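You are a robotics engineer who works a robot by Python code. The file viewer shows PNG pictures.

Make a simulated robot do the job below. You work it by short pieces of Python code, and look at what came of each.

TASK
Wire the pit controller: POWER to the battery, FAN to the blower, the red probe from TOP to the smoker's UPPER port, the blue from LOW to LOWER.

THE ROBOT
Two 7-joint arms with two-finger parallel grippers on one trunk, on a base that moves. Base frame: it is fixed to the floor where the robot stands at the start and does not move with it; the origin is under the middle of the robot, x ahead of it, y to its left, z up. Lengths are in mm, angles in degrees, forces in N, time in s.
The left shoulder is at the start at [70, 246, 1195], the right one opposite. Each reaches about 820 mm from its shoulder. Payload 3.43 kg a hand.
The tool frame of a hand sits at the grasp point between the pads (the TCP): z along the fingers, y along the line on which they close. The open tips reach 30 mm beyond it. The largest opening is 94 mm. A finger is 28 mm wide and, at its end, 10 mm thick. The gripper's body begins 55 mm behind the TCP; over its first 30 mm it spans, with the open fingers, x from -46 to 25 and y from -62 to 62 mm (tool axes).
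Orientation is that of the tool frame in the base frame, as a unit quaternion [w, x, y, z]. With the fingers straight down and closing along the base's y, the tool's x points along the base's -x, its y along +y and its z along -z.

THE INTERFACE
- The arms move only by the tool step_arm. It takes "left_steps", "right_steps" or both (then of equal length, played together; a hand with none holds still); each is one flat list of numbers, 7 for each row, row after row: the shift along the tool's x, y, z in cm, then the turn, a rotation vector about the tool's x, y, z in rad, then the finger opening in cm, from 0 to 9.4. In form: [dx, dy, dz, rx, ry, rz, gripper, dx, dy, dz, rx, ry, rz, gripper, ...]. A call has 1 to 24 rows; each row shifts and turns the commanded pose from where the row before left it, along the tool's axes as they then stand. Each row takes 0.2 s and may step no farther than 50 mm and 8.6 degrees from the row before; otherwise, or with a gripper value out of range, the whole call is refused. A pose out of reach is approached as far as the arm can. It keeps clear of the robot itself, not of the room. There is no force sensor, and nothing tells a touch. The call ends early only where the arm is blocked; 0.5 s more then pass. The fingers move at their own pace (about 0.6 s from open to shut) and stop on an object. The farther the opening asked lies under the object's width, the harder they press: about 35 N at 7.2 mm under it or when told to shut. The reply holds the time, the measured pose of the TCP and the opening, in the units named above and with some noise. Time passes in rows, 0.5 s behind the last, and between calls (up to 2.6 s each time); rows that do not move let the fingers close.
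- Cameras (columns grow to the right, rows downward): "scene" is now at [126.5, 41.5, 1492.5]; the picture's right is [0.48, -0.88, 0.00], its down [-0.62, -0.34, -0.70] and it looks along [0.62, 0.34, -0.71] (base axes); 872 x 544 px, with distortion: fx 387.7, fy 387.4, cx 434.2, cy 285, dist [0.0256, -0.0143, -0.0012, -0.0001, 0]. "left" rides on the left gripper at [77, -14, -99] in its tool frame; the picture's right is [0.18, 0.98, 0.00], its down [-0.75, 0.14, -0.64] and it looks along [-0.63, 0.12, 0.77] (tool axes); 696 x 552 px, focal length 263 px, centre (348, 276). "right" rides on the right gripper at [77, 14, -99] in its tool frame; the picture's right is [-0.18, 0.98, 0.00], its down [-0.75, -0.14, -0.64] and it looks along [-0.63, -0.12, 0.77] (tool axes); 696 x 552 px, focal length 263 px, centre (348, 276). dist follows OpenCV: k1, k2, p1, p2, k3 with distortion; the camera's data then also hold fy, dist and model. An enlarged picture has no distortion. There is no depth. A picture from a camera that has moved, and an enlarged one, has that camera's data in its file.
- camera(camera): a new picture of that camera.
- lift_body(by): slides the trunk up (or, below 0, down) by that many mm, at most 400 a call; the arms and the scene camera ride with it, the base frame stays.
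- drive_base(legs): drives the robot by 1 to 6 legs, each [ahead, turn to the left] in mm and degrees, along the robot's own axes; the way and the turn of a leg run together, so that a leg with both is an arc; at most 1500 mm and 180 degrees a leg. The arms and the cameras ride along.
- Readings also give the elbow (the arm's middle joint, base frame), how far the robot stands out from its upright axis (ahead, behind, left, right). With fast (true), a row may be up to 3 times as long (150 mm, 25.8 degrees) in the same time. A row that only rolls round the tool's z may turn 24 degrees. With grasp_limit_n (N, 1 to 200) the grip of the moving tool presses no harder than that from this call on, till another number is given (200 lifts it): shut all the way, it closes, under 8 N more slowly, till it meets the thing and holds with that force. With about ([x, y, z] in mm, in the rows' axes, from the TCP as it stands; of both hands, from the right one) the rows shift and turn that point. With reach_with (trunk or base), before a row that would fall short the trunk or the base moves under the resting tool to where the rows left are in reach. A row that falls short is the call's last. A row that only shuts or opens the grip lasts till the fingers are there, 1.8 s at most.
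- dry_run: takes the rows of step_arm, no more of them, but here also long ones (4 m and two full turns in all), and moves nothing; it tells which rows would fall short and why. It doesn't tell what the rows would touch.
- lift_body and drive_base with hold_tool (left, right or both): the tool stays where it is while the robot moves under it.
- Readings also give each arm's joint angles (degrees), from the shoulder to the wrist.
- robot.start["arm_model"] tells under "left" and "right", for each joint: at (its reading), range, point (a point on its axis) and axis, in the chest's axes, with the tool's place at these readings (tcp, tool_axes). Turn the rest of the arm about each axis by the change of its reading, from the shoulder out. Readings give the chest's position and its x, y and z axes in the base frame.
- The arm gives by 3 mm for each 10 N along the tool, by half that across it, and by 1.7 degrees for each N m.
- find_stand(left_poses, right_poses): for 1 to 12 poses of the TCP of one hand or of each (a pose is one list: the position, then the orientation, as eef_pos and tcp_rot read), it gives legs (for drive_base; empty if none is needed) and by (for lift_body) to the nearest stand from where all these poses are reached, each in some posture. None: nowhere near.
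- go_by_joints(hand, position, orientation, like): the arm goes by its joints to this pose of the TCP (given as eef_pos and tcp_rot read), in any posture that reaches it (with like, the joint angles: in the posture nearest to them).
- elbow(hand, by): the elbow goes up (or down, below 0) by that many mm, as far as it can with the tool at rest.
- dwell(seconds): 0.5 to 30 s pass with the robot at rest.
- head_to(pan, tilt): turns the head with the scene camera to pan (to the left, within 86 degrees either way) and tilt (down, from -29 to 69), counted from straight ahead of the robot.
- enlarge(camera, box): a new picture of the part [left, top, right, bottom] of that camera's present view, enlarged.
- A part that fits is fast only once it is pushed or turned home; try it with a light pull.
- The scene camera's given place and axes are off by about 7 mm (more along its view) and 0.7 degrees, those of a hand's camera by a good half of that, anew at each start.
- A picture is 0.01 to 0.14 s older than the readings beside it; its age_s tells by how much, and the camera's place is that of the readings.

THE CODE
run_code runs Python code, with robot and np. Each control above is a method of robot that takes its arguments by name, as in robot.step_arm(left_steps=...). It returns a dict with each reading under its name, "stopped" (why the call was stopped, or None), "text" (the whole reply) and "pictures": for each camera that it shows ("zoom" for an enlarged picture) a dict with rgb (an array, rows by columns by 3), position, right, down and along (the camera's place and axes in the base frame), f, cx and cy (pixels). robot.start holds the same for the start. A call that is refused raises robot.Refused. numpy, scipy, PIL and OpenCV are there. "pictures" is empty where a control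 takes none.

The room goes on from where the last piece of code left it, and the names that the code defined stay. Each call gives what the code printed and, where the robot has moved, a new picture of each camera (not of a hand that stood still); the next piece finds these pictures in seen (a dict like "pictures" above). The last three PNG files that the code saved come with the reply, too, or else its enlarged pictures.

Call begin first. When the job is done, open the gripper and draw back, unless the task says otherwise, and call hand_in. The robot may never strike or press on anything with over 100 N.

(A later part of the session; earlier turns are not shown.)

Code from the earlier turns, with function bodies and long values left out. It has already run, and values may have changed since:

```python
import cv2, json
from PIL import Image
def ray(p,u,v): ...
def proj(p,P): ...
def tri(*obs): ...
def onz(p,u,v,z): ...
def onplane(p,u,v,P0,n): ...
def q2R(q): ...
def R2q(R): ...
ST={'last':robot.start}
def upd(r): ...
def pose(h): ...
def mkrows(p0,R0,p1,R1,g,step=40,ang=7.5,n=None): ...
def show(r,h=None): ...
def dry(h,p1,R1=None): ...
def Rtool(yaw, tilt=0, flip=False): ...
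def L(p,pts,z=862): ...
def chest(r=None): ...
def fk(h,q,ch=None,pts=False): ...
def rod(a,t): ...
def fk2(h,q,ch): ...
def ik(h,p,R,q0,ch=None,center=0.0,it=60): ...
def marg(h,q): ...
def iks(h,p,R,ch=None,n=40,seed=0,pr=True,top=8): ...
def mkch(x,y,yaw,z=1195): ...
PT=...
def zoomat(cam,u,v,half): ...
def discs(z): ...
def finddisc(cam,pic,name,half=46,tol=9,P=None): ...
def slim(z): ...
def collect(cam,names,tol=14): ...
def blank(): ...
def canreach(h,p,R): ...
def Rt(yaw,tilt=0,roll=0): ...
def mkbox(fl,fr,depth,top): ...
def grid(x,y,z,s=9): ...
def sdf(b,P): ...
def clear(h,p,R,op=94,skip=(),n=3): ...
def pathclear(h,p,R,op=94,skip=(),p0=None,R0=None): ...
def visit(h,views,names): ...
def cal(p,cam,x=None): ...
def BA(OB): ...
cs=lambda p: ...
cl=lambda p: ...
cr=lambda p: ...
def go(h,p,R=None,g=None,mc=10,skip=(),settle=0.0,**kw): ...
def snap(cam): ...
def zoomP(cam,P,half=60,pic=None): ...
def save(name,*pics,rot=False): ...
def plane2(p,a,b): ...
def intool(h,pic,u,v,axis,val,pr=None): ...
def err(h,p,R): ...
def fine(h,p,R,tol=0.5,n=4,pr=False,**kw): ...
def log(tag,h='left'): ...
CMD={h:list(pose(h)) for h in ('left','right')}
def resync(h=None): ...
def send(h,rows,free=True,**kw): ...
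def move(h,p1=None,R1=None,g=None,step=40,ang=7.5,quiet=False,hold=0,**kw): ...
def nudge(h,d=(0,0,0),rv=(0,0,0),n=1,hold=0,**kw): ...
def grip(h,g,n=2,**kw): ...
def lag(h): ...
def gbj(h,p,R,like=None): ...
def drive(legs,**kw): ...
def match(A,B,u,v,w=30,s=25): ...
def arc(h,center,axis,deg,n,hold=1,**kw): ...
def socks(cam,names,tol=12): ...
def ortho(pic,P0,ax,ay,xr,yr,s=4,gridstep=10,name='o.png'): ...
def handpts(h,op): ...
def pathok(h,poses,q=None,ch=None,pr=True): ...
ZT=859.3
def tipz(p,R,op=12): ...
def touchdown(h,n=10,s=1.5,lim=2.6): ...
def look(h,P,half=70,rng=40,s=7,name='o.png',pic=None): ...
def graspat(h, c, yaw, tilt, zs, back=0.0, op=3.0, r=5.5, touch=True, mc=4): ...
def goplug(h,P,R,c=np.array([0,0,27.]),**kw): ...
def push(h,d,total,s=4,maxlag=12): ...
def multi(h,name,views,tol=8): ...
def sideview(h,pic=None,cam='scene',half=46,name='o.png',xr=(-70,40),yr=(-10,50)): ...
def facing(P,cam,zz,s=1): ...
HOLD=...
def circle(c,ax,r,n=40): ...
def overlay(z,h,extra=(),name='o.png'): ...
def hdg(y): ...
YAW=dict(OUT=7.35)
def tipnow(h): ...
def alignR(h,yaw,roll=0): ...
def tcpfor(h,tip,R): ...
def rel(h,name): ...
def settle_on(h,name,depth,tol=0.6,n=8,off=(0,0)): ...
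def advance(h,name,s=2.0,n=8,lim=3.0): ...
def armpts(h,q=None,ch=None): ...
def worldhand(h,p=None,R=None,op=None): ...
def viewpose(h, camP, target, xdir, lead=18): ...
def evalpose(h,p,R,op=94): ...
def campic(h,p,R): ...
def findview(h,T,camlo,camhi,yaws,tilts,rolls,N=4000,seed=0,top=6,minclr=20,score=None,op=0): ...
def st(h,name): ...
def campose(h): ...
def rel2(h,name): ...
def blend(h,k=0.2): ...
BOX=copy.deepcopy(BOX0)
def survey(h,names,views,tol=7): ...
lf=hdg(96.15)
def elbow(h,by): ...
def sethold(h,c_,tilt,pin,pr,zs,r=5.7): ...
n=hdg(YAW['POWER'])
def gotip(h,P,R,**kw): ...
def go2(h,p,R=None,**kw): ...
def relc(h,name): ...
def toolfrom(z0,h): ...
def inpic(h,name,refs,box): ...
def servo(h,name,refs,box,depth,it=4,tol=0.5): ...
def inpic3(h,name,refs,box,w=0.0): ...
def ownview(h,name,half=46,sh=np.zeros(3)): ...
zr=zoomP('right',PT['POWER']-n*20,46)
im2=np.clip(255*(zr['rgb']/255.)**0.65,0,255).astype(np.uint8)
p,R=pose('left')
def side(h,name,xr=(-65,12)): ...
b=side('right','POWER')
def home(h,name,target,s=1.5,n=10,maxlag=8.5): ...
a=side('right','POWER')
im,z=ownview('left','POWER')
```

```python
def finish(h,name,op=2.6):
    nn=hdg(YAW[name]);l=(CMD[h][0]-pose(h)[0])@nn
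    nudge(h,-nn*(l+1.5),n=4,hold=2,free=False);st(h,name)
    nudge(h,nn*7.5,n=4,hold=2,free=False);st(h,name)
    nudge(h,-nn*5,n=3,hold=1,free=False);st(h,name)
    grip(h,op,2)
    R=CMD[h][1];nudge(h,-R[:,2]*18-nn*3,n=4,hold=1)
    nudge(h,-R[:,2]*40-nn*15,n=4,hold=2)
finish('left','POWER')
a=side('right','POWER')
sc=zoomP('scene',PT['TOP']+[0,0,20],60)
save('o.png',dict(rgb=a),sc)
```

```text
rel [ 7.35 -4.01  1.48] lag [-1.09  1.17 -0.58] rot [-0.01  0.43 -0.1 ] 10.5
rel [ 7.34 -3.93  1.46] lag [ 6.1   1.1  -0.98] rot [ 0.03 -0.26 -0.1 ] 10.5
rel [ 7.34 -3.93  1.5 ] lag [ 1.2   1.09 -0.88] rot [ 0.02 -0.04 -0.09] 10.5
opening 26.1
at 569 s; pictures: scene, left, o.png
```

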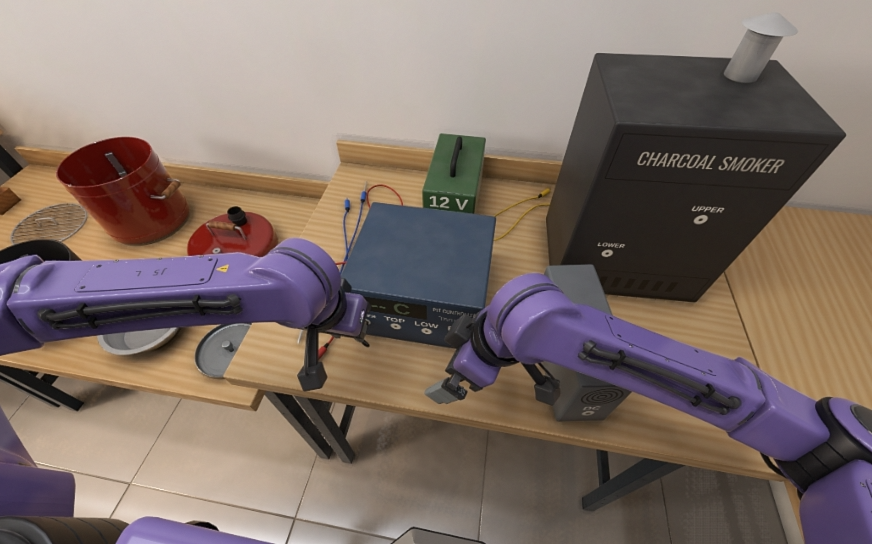

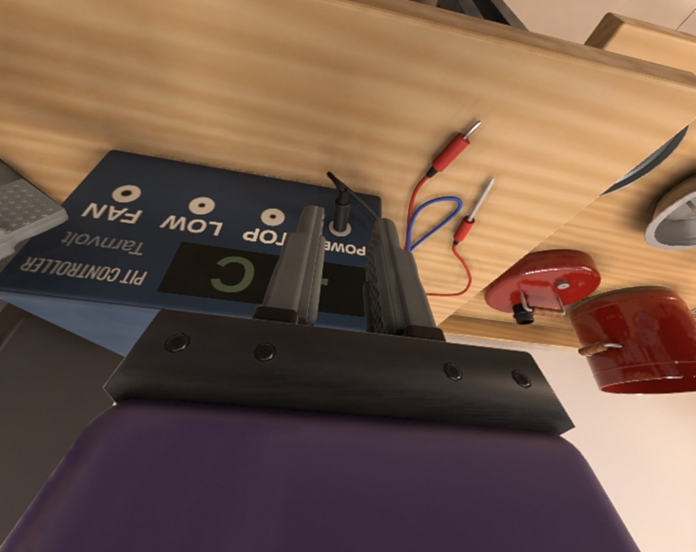

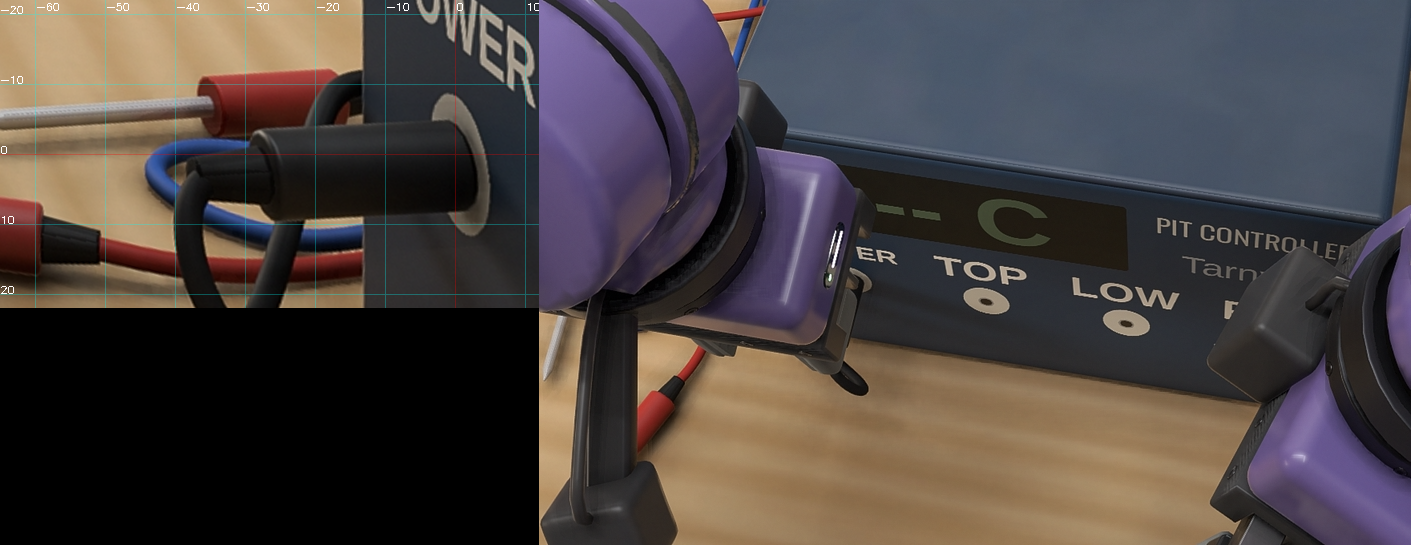

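```python
go('left',[500,330,1080],Rt(6,10))
go2('right',[500,110,1090],Rt(70,15))
go2('right',[520,-100,1130],Rt(30,10))
go2('right',[530,-340,1140],Rt(-15,5))
go('left',[600,330,1120],Rt(0,10),g=9.4)
drive([[165,0]])
go('left',[850,290,1075],Rt(-60,5),settle=0.8)
pic=snap('left');z=zoomP('left',PT['OUT']-hdg(7.35)*25,70,pic)
```

```text
left [ 499.1  332.8 1080.1] z [0.169, 0.015, -0.986] y [-0.102, 0.995, -0.003] open 26.4 J [111.0, 69.0, 82.0, 131.0, -50.0, -109.0, 96.0] elb [257.0, 590.0, 1234.0]
right [ 499.3  107.2 1088.4] z [0.087, 0.245, -0.966] y [-0.94, 0.341, 0.002] open 94.2 J [85.0, 30.0, 108.0, 121.0, -55.0, -113.0, 64.0] elb [496.0, -262.0, 1177.0]
right [ 520.6  -97.2 1128.1] z [0.15, 0.086, -0.985] y [-0.502, 0.865, -0.001] open 94.2 J [96.0, 69.0, 109.0, 133.0, -35.0, -123.0, 85.0] elb [380.0, -415.0, 1216.0]
right [ 528.3 -340.6 1140.2] z [0.082, -0.021, -0.996] y [0.26, 0.966, 0.001] open 94.2 J [101.0, 100.0, 104.0, 121.0, -28.0, -139.0, 97.0] elb [231.0, -462.0, 1197.0]
left [ 600.   329.  1120.3] z [0.169, -0.006, -0.986] y [0.001, 1.0, -0.006] open 93.8 J [108.0, 54.0, 87.0, 107.0, -48.0, -111.0, 83.0] elb [320.0, 552.0, 1258.0]
base [281.5, 84.8, 7.0] None
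left [ 763.2  350.1 1119.6] z [0.173, -0.006, -0.985] y [0.001, 1.0, -0.006] open 93.8 J [108.0, 54.0, 87.0, 107.0, -48.0, -111.0, 82.0] elb [486.0, 574.0, 1256.0]
right [ 692.1 -321.3 1140.2] z [0.084, -0.021, -0.996] y [0.26, 0.966, 0.001] open 94.2 J [101.0, 100.0, 104.0, 121.0, -29.0, -139.0, 97.0] elb [392.0, -443.0, 1198.0]
left [ 851.9  289.  1074.7] z [0.045, -0.074, -0.996] y [0.865, 0.502, 0.002] open 93.8 J [94.0, 32.0, 95.0, 79.0, -49.0, -114.0, 18.0] elb [569.0, 491.0, 1217.0]
at 583 s; pictures: scene, right, left, 904_zoom.png
```

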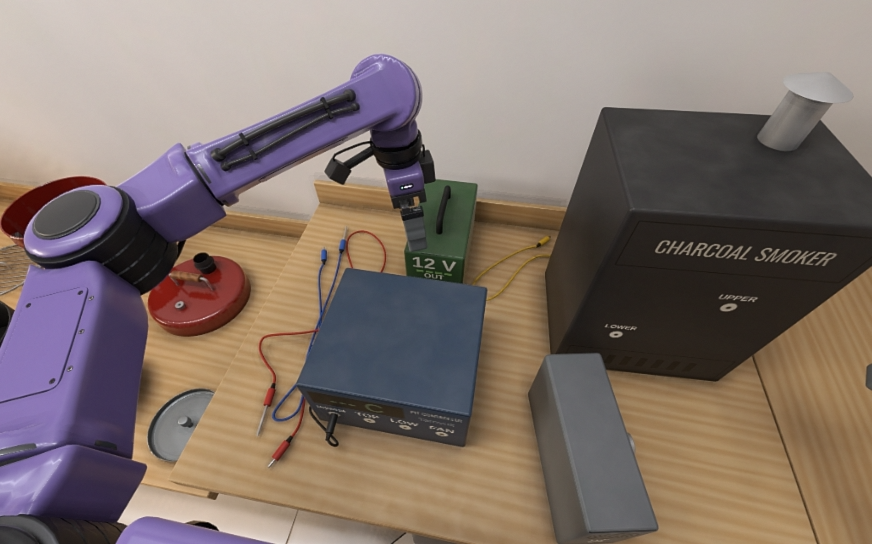

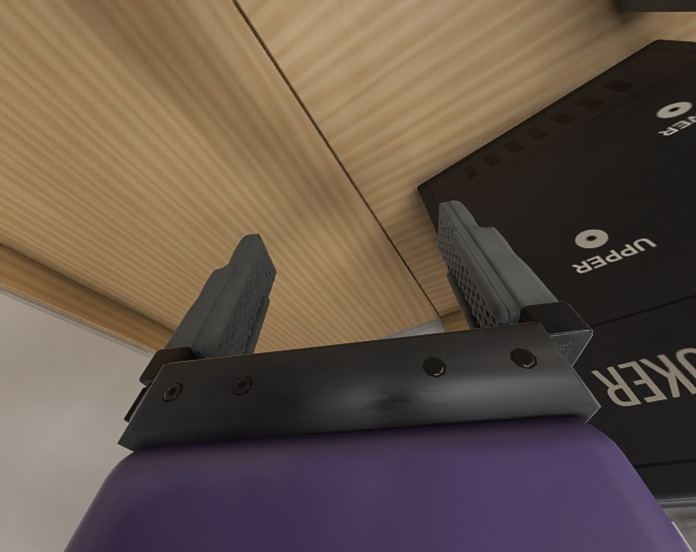

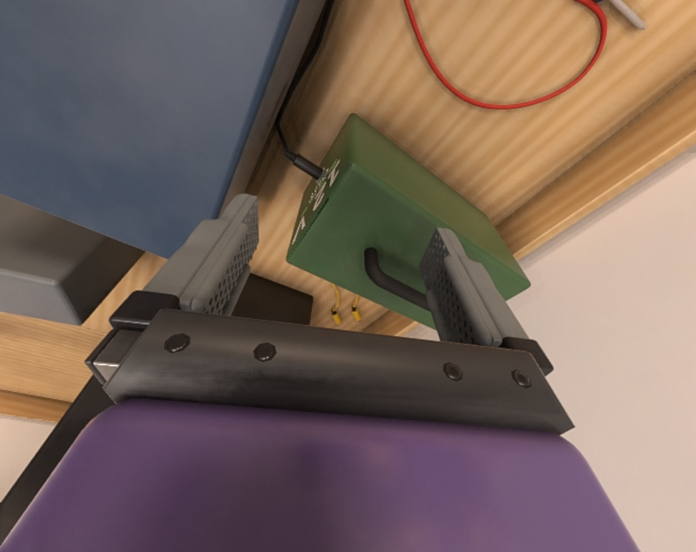

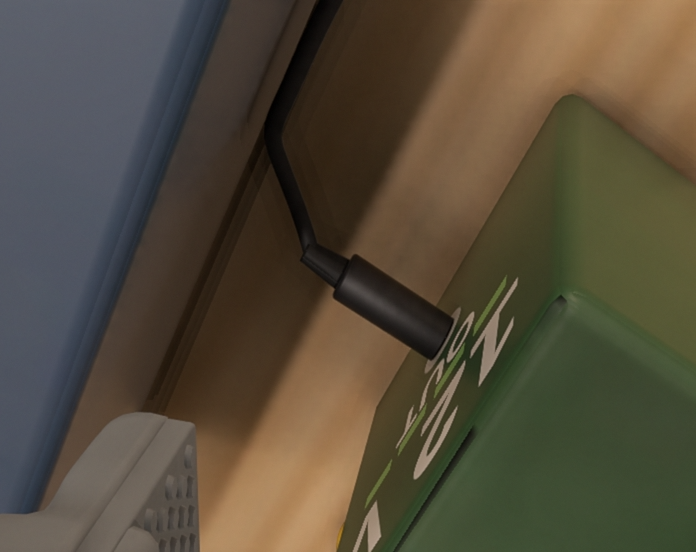

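```python
go('left',[850,200,1075],Rt(-10,15),g=3.0)
go('left',[900,120,1040],Rt(3,17),settle=0.8)
pic=snap('left')
look('left',[940,120,861.3],half=130,rng=110,s=3,pic=pic);
for yw in (-10,0,7):
  for th in (10,15,20):
    R=Rt(yw,th);p=np.array([926,115,ZT])-R@[8,0,30]+[0,0,2]
    q,e=ik('left',p,R,ST['last']['left_joint angles'])
    print(yw,th,clear('left',p,R,24,skip=[('finger','table')]),round(e,1),round(q[3]),round(min(sdf(b,armpts('left',q)).min() for b in BOX.values())-50))
```

```text
left [ 850.   200.1 1074.6] z [0.261, -0.043, -0.964] y [0.176, 0.984, 0.004] open 29.4 J [100.0, 25.0, 88.0, 87.0, -62.0, -98.0, 75.0] elb [584.0, 463.0, 1241.0]
left [ 900.1  117.9 1041. ] z [0.29, 0.018, -0.957] y [-0.055, 0.998, 0.002] open 29.4 J [97.0, 3.0, 84.0, 62.0, -67.0, -94.0, 84.0] elb [616.0, 361.0, 1229.0]
-10 10 [(12.1, 'cam', 'ctl'), (15.5, 'body', 'batt'), (16.5, 'body', 'smoker')] 0.0 28 41
-10 15 [(9.2, 'cam', 'ctl'), (12.0, 'body', 'batt'), (19.2, 'body', 'smoker')] 0.0 43 43
-10 20 [(6.6, 'cam', 'ctl'), (8.7, 'body', 'batt'), (21.9, 'body', 'smoker')] 0.0 53 35
0 10 [(17.0, 'body', 'smoker'), (20.3, 'body', 'batt'), (33.1, 'cam', 'ctl')] 0.0 27 36
0 15 [(18.3, 'body', 'smoker'), (18.7, 'body', 'batt'), (30.5, 'cam', 'ctl')] 0.0 42 39
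0 20 [(17.3, 'body', 'batt'), (19.6, 'body', 'smoker'), (28.8, 'cam', 'ctl')] 0.0 51 35
7 10 [(18.4, 'body', 'smoker'), (24.7, 'body', 'batt'), (46.9, 'cam', 'ctl')] 0.0 24 33
7 15 [(18.8, 'body', 'smoker'), (24.7, 'body', 'batt'), (43.6, 'body', 'ctl')] 0.0 40 34
7 20 [(19.2, 'body', 'smoker'), (24.6, 'body', 'batt'), (28.7, 'body', 'ctl')] 0.0 49 34
at 587 s; pictures: scene, left, o.png
```

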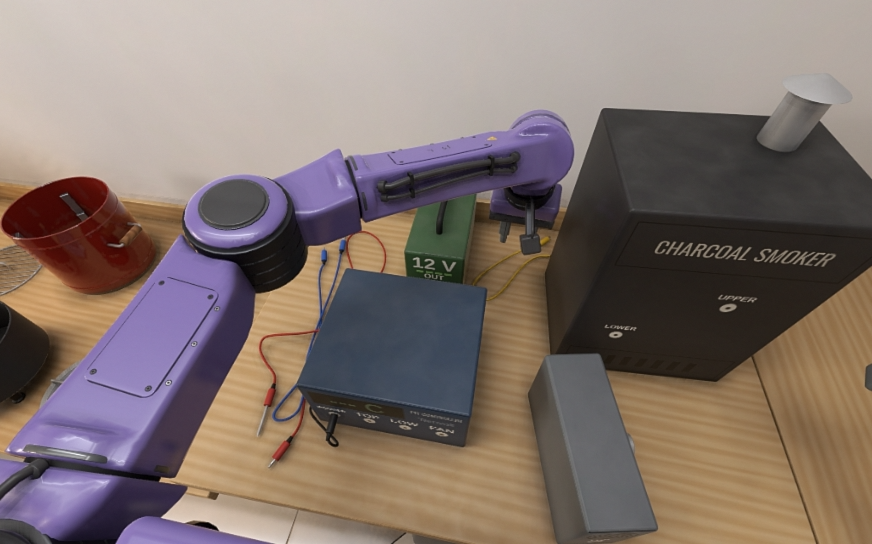

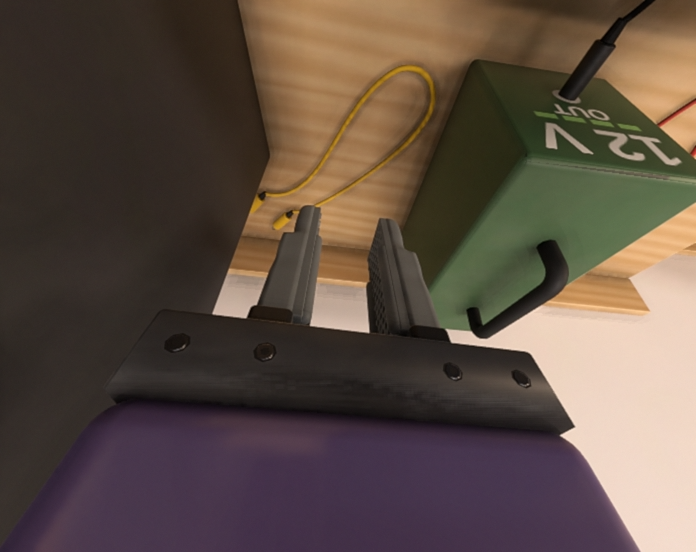

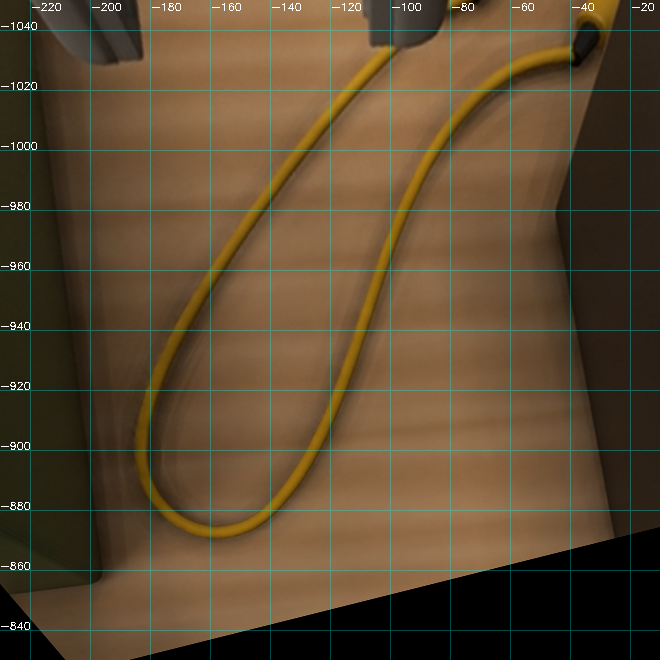

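```python
def pinch(h,xy,yaw,th,zs=ZT,op=2.4,mc=8):
    R=Rt(yaw,th);t=np.radians(th);xc=9 if th>4 else (-9 if th<-4 else 0)
    p=np.array([xy[0],xy[1],0.])-R@[xc,0,30];p[2]=zs+30*np.cos(t)+14*abs(np.sin(t))
    go(h,p+[0,0,70],R,g=op,mc=mc,step=20)
    go(h,p+[0,0,15],R,mc=mc,step=15)
    move(h,p+[0,0,4],R,step=6,hold=2,quiet=True)
    l=touchdown(h,lim=1.8);nudge(h,(0,0,-l[2]-1.0),hold=1,free=False)
    grip(h,0,3);lag(h)
pinch('left',(926,114.5),-2,12)
nudge('left',(0,0,50),n=5,hold=2)
```

```text
left [928.4 115.1 960.7] z [0.207, -0.004, -0.978] y [0.034, 0.999, 0.004] open 23.4 J [89.0, -6.0, 82.0, 41.0, -67.0, -89.0, 66.0] elb [617.0, 310.0, 1179.0]
left [930.4 115.2 906.3] z [0.209, -0.004, -0.978] y [0.034, 0.999, 0.004] open 23.4 J [84.0, -9.0, 78.0, 35.0, -69.0, -82.0, 62.0] elb [613.0, 294.0, 1152.0]
touch [929.2 114.3 892.8] tipz 860.52 lag [-0.49 -0.09 -3.18]
opening 2.5
pos [928.5 112.4 891.5] lag [0.21 1.81 0.3 ] [0.05 0.05 0.09] open 2.5
at 597 s; pictures: scene, left
```

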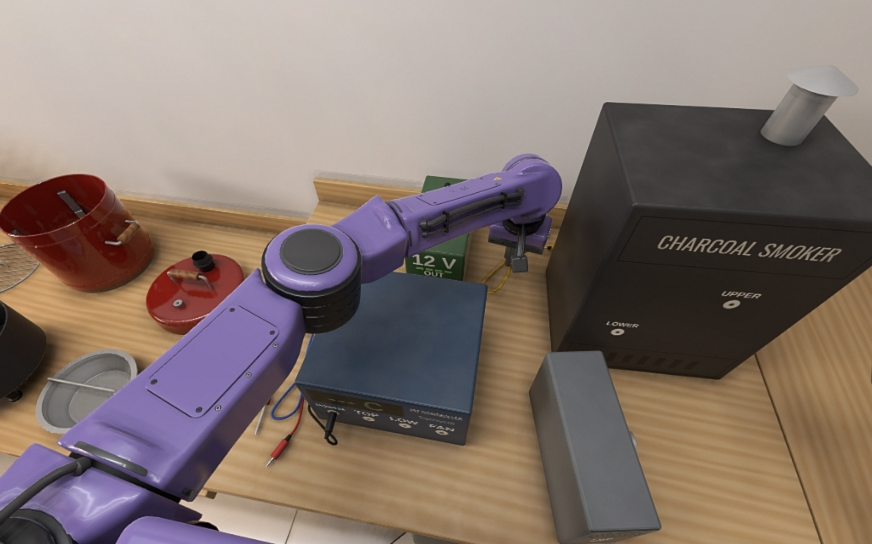

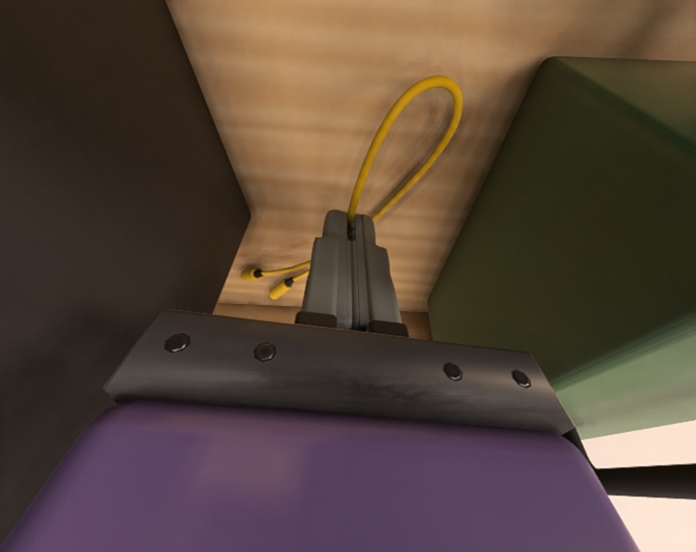

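```python
r=upd(robot.head_to(pan=5,tilt=42))
go('left',[920,120,1080],Rt(0,15),step=12)
go('left',[895,125,1230],Rt(0,35),step=12,settle=0.5)
U1=snap('scene')
go('left',[875,130,1330],Rt(-5,50),step=12)
go('left',[860,140,1420],Rt(-10,60),step=12,settle=1.5)
save('a.png',U1)
```

```text
left [ 920.7  118.3 1080.2] z [0.258, 0.002, -0.966] y [-0.002, 1.0, 0.002] open 2.5 J [100.0, -2.0, 84.0, 50.0, -59.0, -98.0, 75.0] elb [612.0, 333.0, 1245.0]
left [ 895.4  127.1 1229. ] z [0.574, 0.003, -0.819] y [-0.003, 1.0, 0.001] open 2.5 J [117.0, 9.0, 85.0, 72.0, -65.0, -94.0, 86.0] elb [581.0, 386.0, 1329.0]
left [ 873.7  132.  1329.8] z [0.763, -0.066, -0.643] y [0.085, 0.996, -0.002] open 2.2 J [124.0, 16.0, 90.0, 81.0, -74.0, -90.0, 84.0] elb [556.0, 418.0, 1356.0]
left [ 860.3  142.  1419.8] z [0.855, -0.151, -0.496] y [0.172, 0.985, -0.004] open 2.2 J [128.0, 19.0, 96.0, 80.0, -76.0, -86.0, 76.0] elb [538.0, 431.0, 1374.0]
at 615 s; pictures: scene, left, a.png
```

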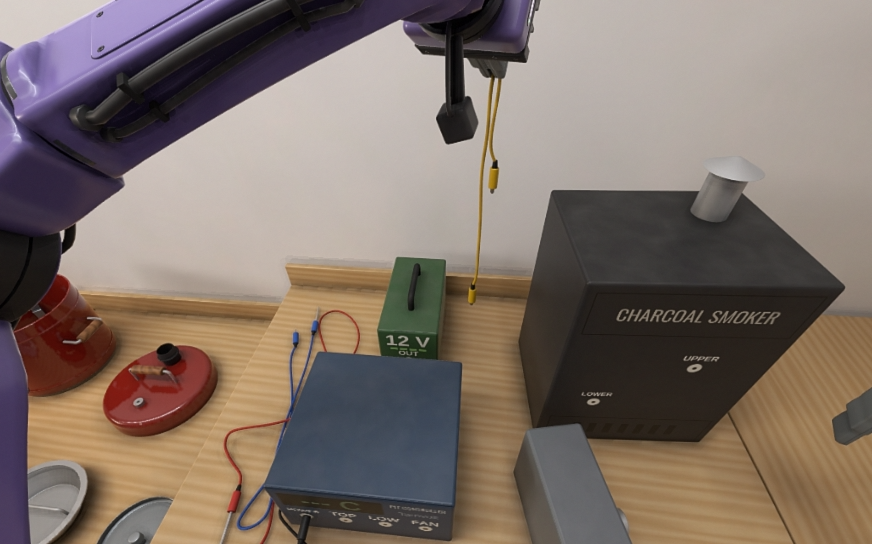

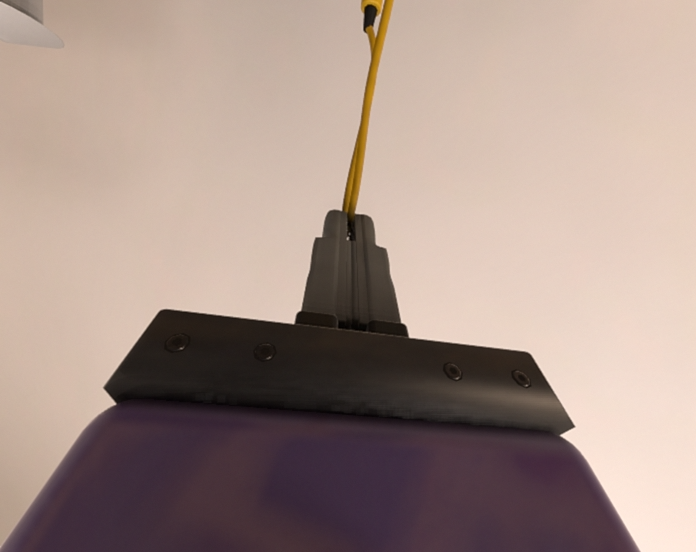

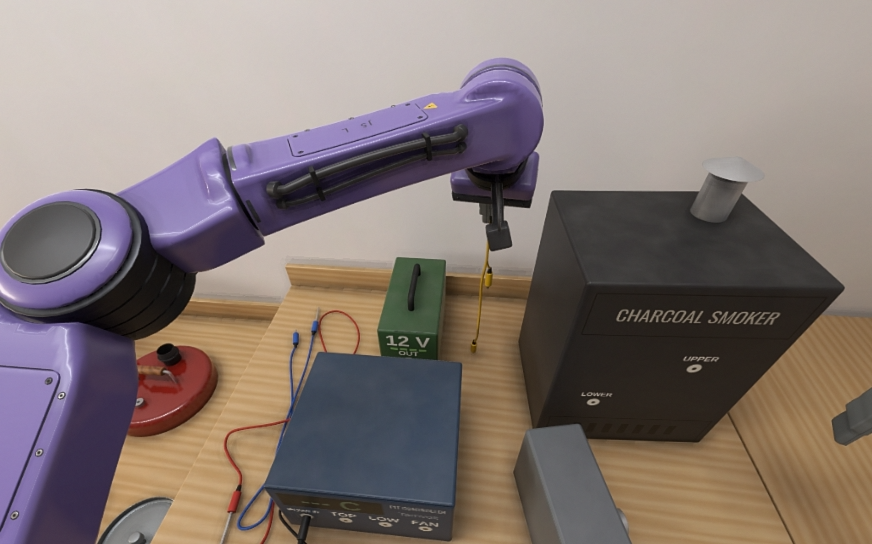

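```python
GC=np.array([9,0,28.]);p,R=pose('left');G=p+R@GC;sc=snap('scene')
a=onplane(sc,472,304,G,np.array([1.,0,0]));b=onplane(sc,493,193,G,np.array([1.,0,0]));print(G,a,b);Ll=G[2]-a[2];Ls=G[2]-b[2];print(Ll,Ls)
gg=lambda P,R,**kw:goplug('left',P,R,c=GC,**kw)
gg([765,190,1000+Ll+40],Rt(-20,55),step=8,settle=2.0)
gg([765,190,1000+Ll+0],Rt(-20,55),step=6)
gg([735,190,1000+Ll-45],Rt(-25,50),step=6)
gg([660,200,1000+Ll-125],Rt(-35,35),step=8,settle=0.6)
r=upd(robot.head_to(pan=10,tilt=55))
```

```text
[ 879.83  138.5  1398.09] [ 879.83  141.82 1051.03] [ 879.83  127.47 1257.59]
347.0588534359956 140.5031445552479
left [ 747.3  196.2 1408.6] z [0.768, -0.282, -0.574] y [0.342, 0.94, -0.004] open 2.3 J [130.0, 40.0, 102.0, 104.0, -60.0, -93.0, 74.0] elb [485.0, 518.0, 1354.0]
left [ 750.4  197.4 1371.4] z [0.767, -0.286, -0.574] y [0.346, 0.938, -0.004] open 2.3 J [126.0, 43.0, 102.0, 110.0, -65.0, -89.0, 75.0] elb [486.0, 531.0, 1339.0]
left [ 720.8  197.5 1326.3] z [0.695, -0.326, -0.64] y [0.426, 0.905, 0.001] open 2.3 J [124.0, 48.0, 102.0, 118.0, -61.0, -88.0, 73.0] elb [477.0, 550.0, 1322.0]
left [ 653.3  204.3 1250.8] z [0.469, -0.327, -0.82] y [0.575, 0.818, 0.003] open 2.3 J [122.0, 53.0, 101.0, 128.0, -45.0, -93.0, 68.0] elb [463.0, 569.0, 1305.0]
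at 631 s; pictures: scene, left
```

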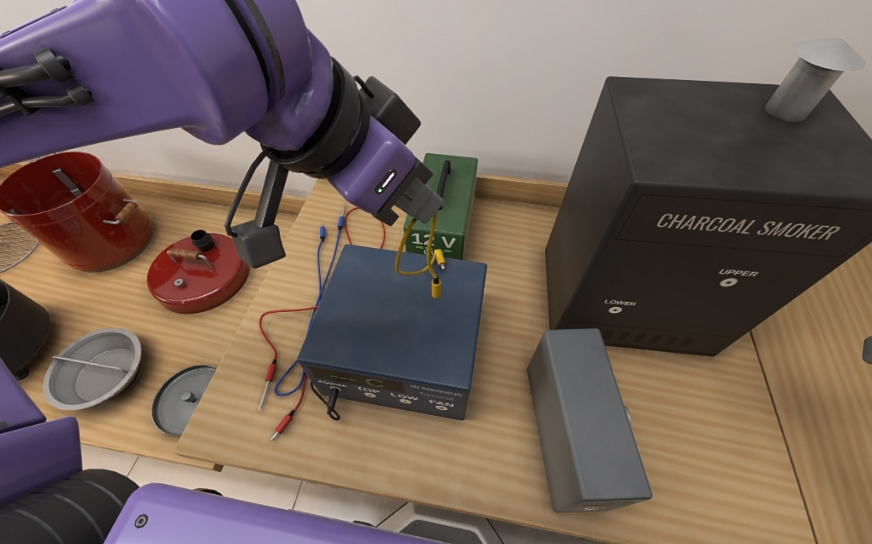

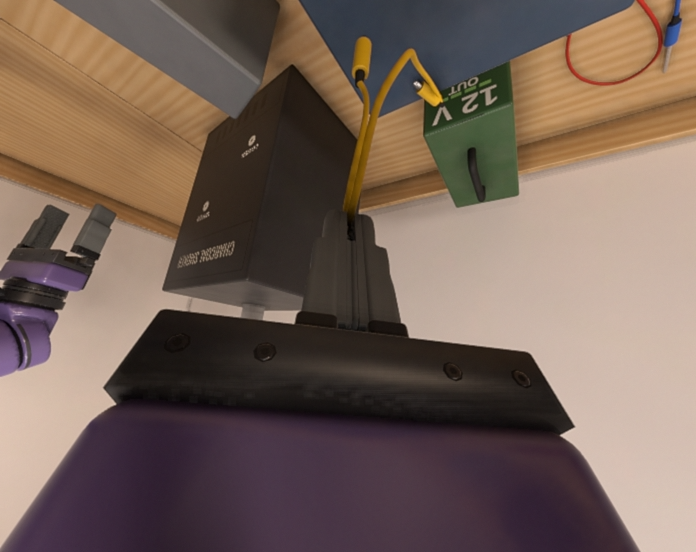

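```python
gg([620,250,1260],Rt(-40,25),step=8)
gg([595,270,1275],Rt(-45,20),step=6,settle=1.0)
pic=snap('scene');z=zoomP('scene',[720,230,1030],80,pic)
```

```text
left [ 617.8  254.4 1289.9] z [0.329, -0.276, -0.903] y [0.643, 0.766, 0.001] open 2.3 J [130.0, 58.0, 101.0, 123.0, -22.0, -110.0, 63.0] elb [431.0, 582.0, 1311.0]
left [ 595.1  271.4 1304.3] z [0.239, -0.24, -0.941] y [0.709, 0.706, 0.0] open 2.3 J [132.0, 59.0, 101.0, 120.0, -10.0, -120.0, 62.0] elb [422.0, 581.0, 1319.0]
at 637 s; pictures: scene, left, 945_zoom.png
```

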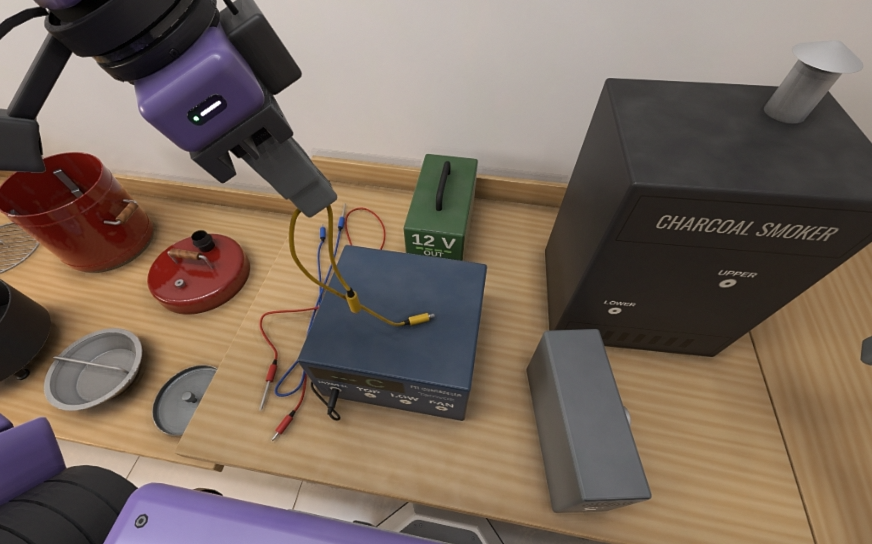

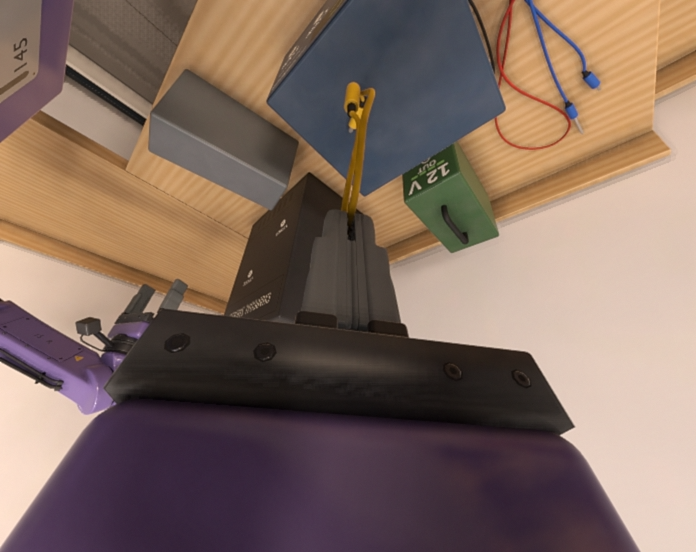

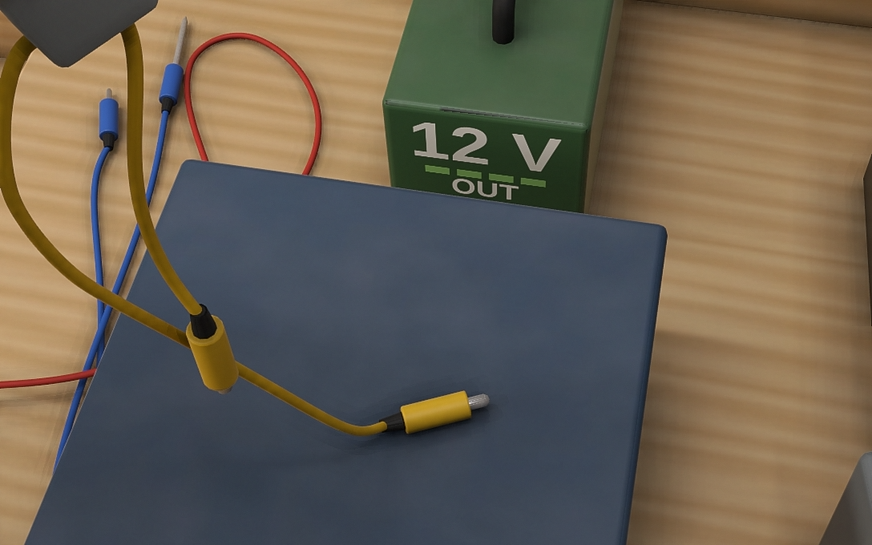

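```python
gg([700,270,1210],Rt(-60,15),step=8)
gg([745,255,1155],Rt(-75,15),step=6,settle=1.2)
gg([745,262,1132],Rt(-75,15),step=4)
gg([742,305,1085],Rt(-80,12),step=7)
gg([735,340,1022],Rt(-80,10),step=7,settle=0.5)
grip('left',3.0,2)
nudge('left',(0,0,80),n=4,hold=2)
z=zoomP('scene',[700,270,1010],85)
```

```text
left [ 700.   268.1 1237.6] z [0.129, -0.221, -0.967] y [0.865, 0.502, 0.001] open 2.3 J [116.0, 49.0, 98.0, 108.0, -24.0, -118.0, 38.0] elb [489.0, 555.0, 1292.0]
left [ 744.8  254.5 1185. ] z [0.072, -0.252, -0.965] y [0.965, 0.262, 0.003] open 2.3 J [103.0, 44.0, 102.0, 102.0, -32.0, -116.0, 19.0] elb [528.0, 543.0, 1254.0]
left [ 744.4  261.5 1161.6] z [0.066, -0.243, -0.968] y [0.966, 0.259, 0.001] open 2.3 J [101.0, 46.0, 101.0, 104.0, -35.0, -114.0, 17.0] elb [521.0, 548.0, 1241.0]
left [ 741.3  303.8 1113.4] z [0.033, -0.207, -0.978] y [0.985, 0.171, -0.003] open 2.3 J [94.0, 52.0, 102.0, 107.0, -39.0, -114.0, 8.0] elb [502.0, 570.0, 1216.0]
left [ 736.   333.7 1050.2] z [0.033, -0.171, -0.985] y [0.985, 0.17, 0.003] open 2.3 J [87.0, 58.0, 100.0, 110.0, -48.0, -109.0, 1.0] elb [478.0, 586.0, 1192.0]
opening 30.2
at 656 s; pictures: scene, left, 957_zoom.png
```

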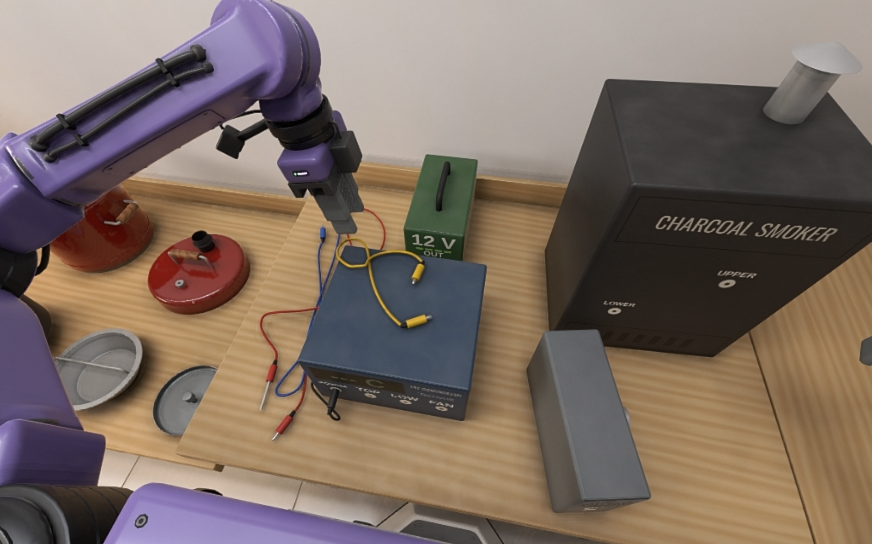

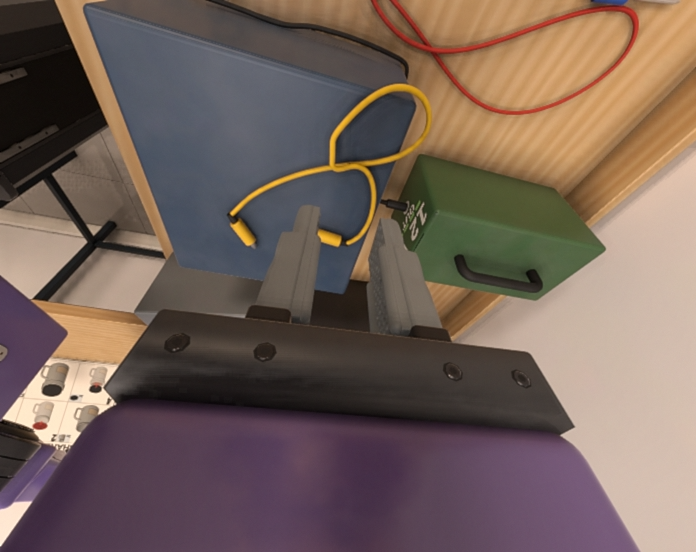

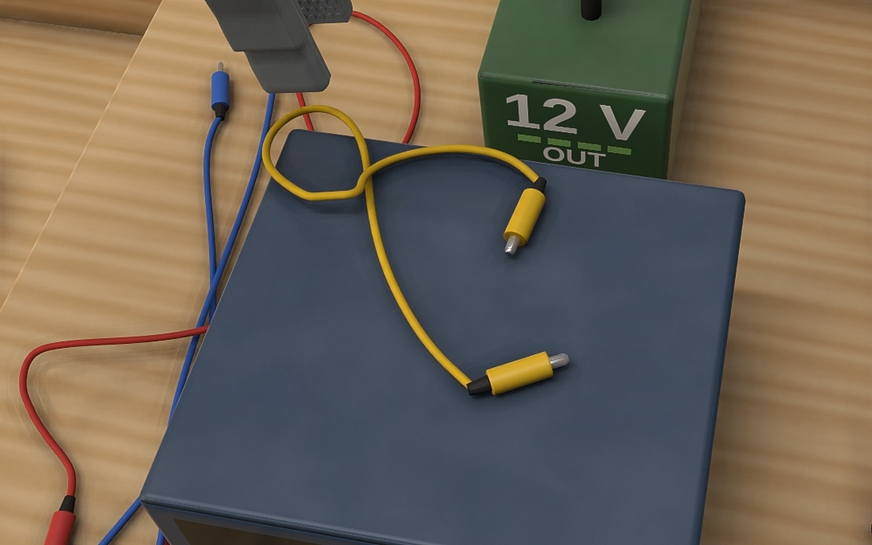

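```python
print(onz(z,541,183,1006),onz(z,511,252,1006))
pathok('left',[([760,260,1110],Rt(-130,10)),([770,240,1075],Rt(-185,17)),([770,240,1033],Rt(-185,17)),([700,240,1130],Rt(-90,17)),([700,240,1130],Rt(0,17))])
go('left',[760,260,1110],Rt(-130,10))
go('left',[768,240,1078],Rt(-185,5),settle=0.8)
a=look('left',[762,240,1006.2]);b=look('scene',[762,240,1006.2],half=46)
Image.fromarray(np.hstack([a,b])).save('o.png')
```

```text
[ 768.07  240.75 1006.  ] [ 724.05  241.49 1006.  ]
[ 760.  260. 1110.] [90.0, 37.0, 106.0, 95.0, -32.0, -131.0, -29.0] 33
[ 770.  240. 1075.] [85.0, 24.0, 106.0, 81.0, -19.0, -154.0, -67.0] 10
[ 770.  240. 1033.] [77.0, 24.0, 110.0, 82.0, -27.0, -153.0, -68.0] 11
[ 700.  240. 1130.] [91.0, 48.0, 108.0, 114.0, -37.0, -112.0, 8.0] 30
[ 700.  240. 1130.] [112.0, 46.0, 88.0, 123.0, -52.0, -106.0, 105.0] 21
left [ 757.5  261.2 1112.2] z [-0.119, -0.128, -0.985] y [0.764, -0.645, -0.008] open 30.2 J [91.0, 37.0, 105.0, 95.0, -30.0, -131.0, -29.0] elb [555.0, 515.0, 1203.0]
left [ 767.7  239.8 1075.7] z [-0.092, 0.006, -0.996] y [-0.084, -0.996, 0.002] open 30.2 J [83.0, 29.0, 110.0, 93.0, -36.0, -141.0, -74.0] elb [576.0, 486.0, 1172.0]
at 661 s; pictures: scene, left, o.png
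```

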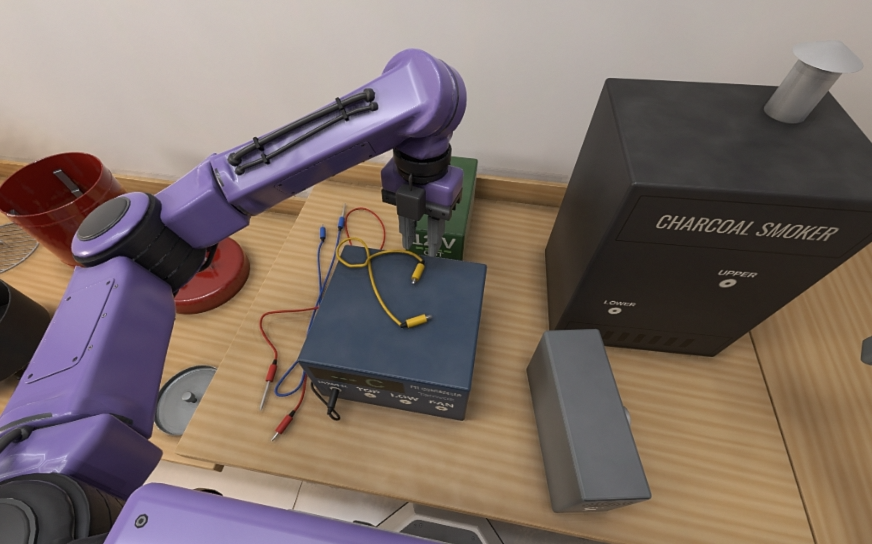

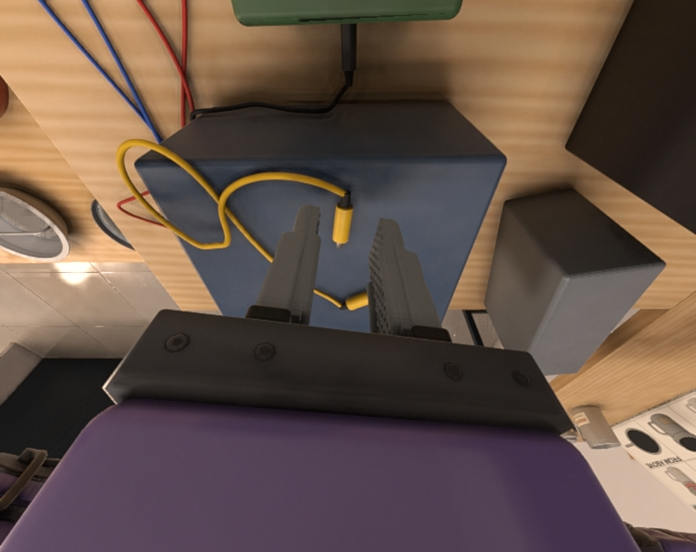

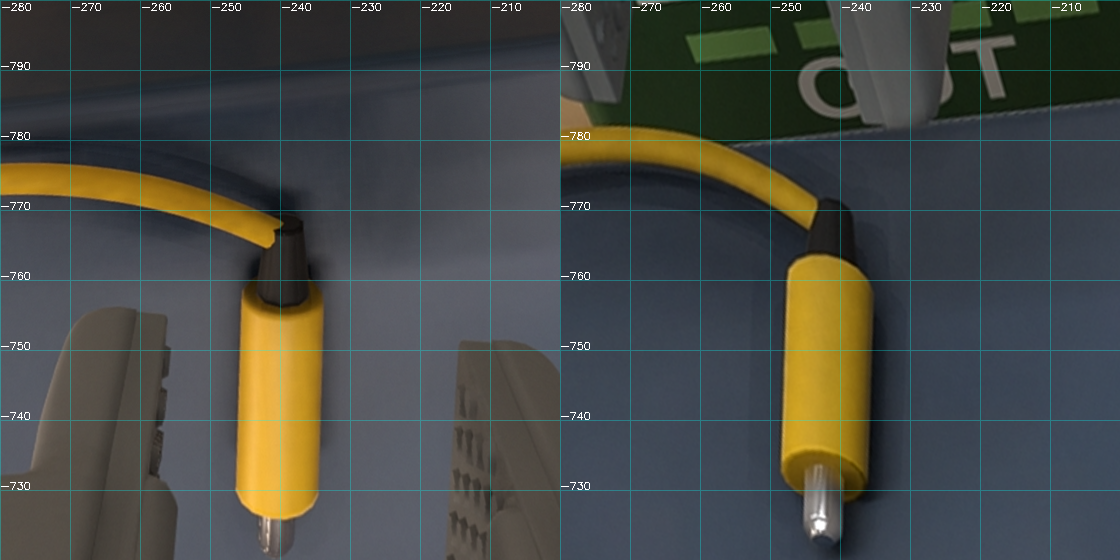

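```python
c_,a_=graspat('left',(744,240.3),-181.6,17,1000.5,back=2.5,r=5.7);print(c_,a_)
sethold('left',c_,17,9.4,2.7,1000.5)
nudge('left',(0,0,60),n=5)
goplug('left',[730,250,1120],Rt(-110,17),step=15)
cam=snap('scene')['position']
P=np.array([720,240,1150.]);R=facing(P,cam,[0.3,-1,-0.7])
goplug('left',P,R,settle=1,step=20)
im,z=sideview('left')
```

```text
clear [(78.1, 'body', 'ctl'), (79.4, 'cam', 'handle'), (82.7, 'finger', 'batt')]
left [ 754.5  238.1 1062.9] z [-0.293, 0.012, -0.956] y [-0.031, -1.0, -0.003] open 30.2 J [88.0, 28.0, 101.0, 86.0, -23.0, -143.0, -70.0] elb [582.0, 474.0, 1189.0]
touch [ 756.3  240.6 1032.5] tipz 999.69 lag [-1.27 -0.78 -2.67]
opening 10.7
pos [ 756.2  240.2 1031.7] lag [-1.17 -0.38  0.5 ] [-0.17  0.1   0.02] open 10.7
[-4.25  0.35 27.94] [-0.96  0.    0.29]
{'tip': array([-26.39,   0.  ,  34.71]), 'ax': array([-0.96,  0.  ,  0.29]), 'pin': 9.4, 'pr': 2.7}
left [ 732.9  256.8 1145. ] z [-0.107, -0.278, -0.955] y [0.939, -0.343, -0.006] open 10.7 J [106.0, 44.0, 92.0, 100.0, -25.0, -112.0, -22.0] elb [521.0, 543.0, 1260.0]
left [ 720.7  264.9 1158.4] z [0.023, -0.94, -0.339] y [0.649, 0.272, -0.71] open 10.7 J [93.0, 69.0, 91.0, 111.0, -5.0, -68.0, -5.0] elb [423.0, 609.0, 1202.0]
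view dir in tool [-0.  1. -0.]
at 677 s; pictures: scene, left, o.png
```

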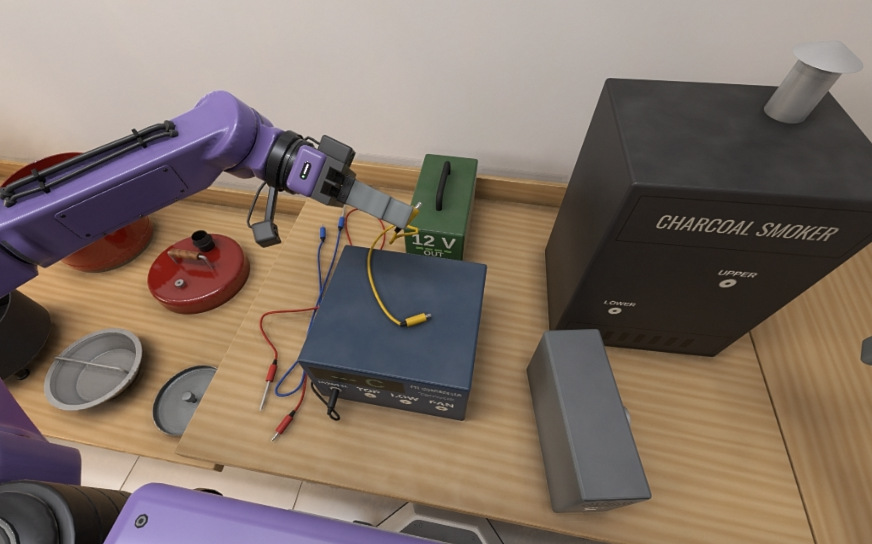

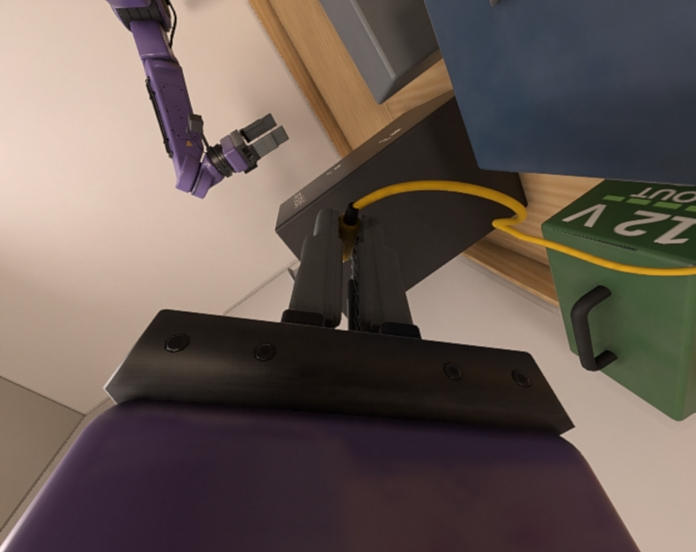

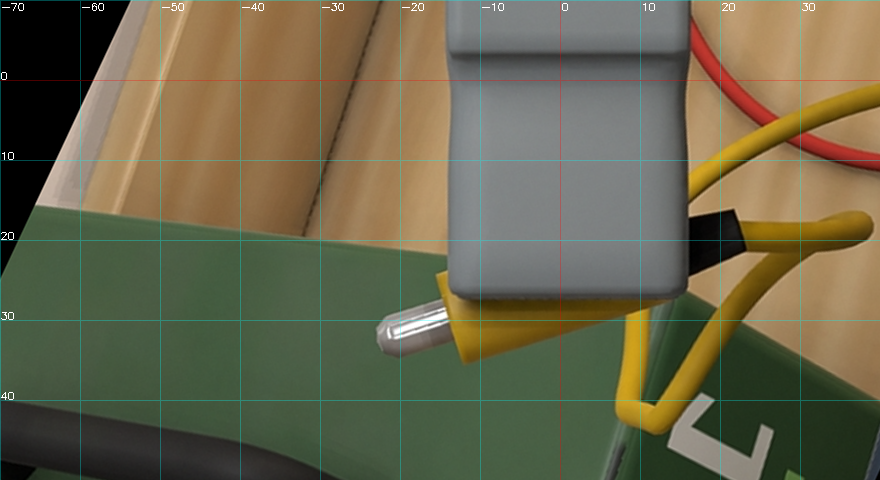

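```python
def setside(h,fc,ft,tip,tail,pin,pr):
    o=np.array([fc,ft-30]);tip=np.array(tip)-o;tail=np.array(tail)-o;a=(tip-tail)/np.linalg.norm(tip-tail)
    HOLD[h]=dict(tip=np.array([tip[0],0,tip[1]]),ax=np.array([a[0],0,a[1]]),pin=pin,pr=pr);print(HOLD[h],np.degrees(np.arctan2(a[1],-a[0])),np.linalg.norm(tip-tail))
setside('left',1.05,27.1,(-22.9,32.5),(22.4,18.5),9.4,2.7)
R=alignR('left',YAW['FAN']);n=hdg(YAW['FAN'])
gotip('left',[745,195,1110],R,step=20)
drive([[-195,0]])
gotip('left',PT['FAN']-n*45+[0,0,150],R,step=15)
gotip('left',PT['FAN']-n*22+[0,0,32],R,step=12,settle=0.8)
V=findview('right',PT['FAN']-n*3,[470,-130,1000],[560,-20,1150],(45,110),(5,40),(-15,15),N=3000,minclr=22,op=94,score=lambda c:np.linalg.norm(PT['FAN']-c)+1.0*(c[2]-1000))
```

```text
{'tip': array([-23.95,   0.  ,  35.4 ]), 'ax': array([-0.96,  0.  ,  0.3 ]), 'pin': 9.4, 'pr': 2.7} 17.17380448478915 47.41402746023586
left [ 710.7  193.3 1135.7] z [0.295, 0.033, -0.955] y [-0.115, 0.993, -0.001] open 10.7 J [134.0, 30.0, 68.0, 116.0, -46.0, -87.0, 104.0] elb [506.0, 483.0, 1374.0]
base [94.9, 62.1, 6.3] None
left [ 522.1  167.1 1137.4] z [0.297, 0.03, -0.954] y [-0.105, 0.994, -0.002] open 10.7 J [134.0, 31.0, 68.0, 116.0, -46.0, -87.0, 104.0] elb [319.0, 459.0, 1371.0]
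right [ 499.8 -347.6 1140.2] z [0.084, -0.022, -0.996] y [0.268, 0.964, 0.002] open 94.2 J [102.0, 100.0, 103.0, 121.0, -29.0, -139.0, 97.0] elb [202.0, -468.0, 1197.0]
left [ 504.2  146.2 1087.1] z [0.297, 0.03, -0.954] y [-0.105, 0.994, -0.002] open 10.7 J [131.0, 27.0, 66.0, 121.0, -54.0, -81.0, 110.0] elb [336.0, 446.0, 1368.0]
left [525.8 148.7 966.9] z [0.297, 0.03, -0.954] y [-0.105, 0.994, -0.002] open 10.7 J [118.0, 21.0, 57.0, 118.0, -76.0, -70.0, 114.0] elb [381.0, 424.0, 1312.0]
337 [449.  27. 996.] [109.  31.   8.] clr 22 link 105 (170, 263) cam [ 479.  -87. 1042.] [91.0, 56.0, 81.0, 127.0, -49.0, -72.0, -16.0]
343 [ 627.   45. 1046.] [ 64.  37. -13.] clr 25 link 105 (495, 137) cam [ 555.  -55. 1074.] [81.0, 50.0, 99.0, 118.0, -94.0, -70.0, 29.0]
356 [ 468.   20. 1000.] [105.  28.  -8.] clr 27 link 116 (236, 230) cam [ 477.  -96. 1049.] [88.0, 61.0, 85.0, 135.0, -71.0, -68.0, -10.0]
358 [ 631.   31. 1051.] [ 51.  34. -15.] clr 33 link 88 (543, 132) cam [ 537.  -46. 1086.] [82.0, 47.0, 99.0, 119.0, -96.0, -85.0, 50.0]
363 [ 486.   22. 1008.] [107.  24.  14.] clr 25 link 101 (212, 279) cam [ 520.  -83. 1069.] [89.0, 49.0, 87.0, 116.0, -40.0, -90.0, -8.0]
372 [ 615.    7. 1046.] [58. 38. -9.] clr 25 link 135 (491, 152) cam [ 535.  -86. 1075.] [84.0, 58.0, 96.0, 123.0, -91.0, -68.0, 33.0]
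at 688 s; pictures: scene, right, left
```

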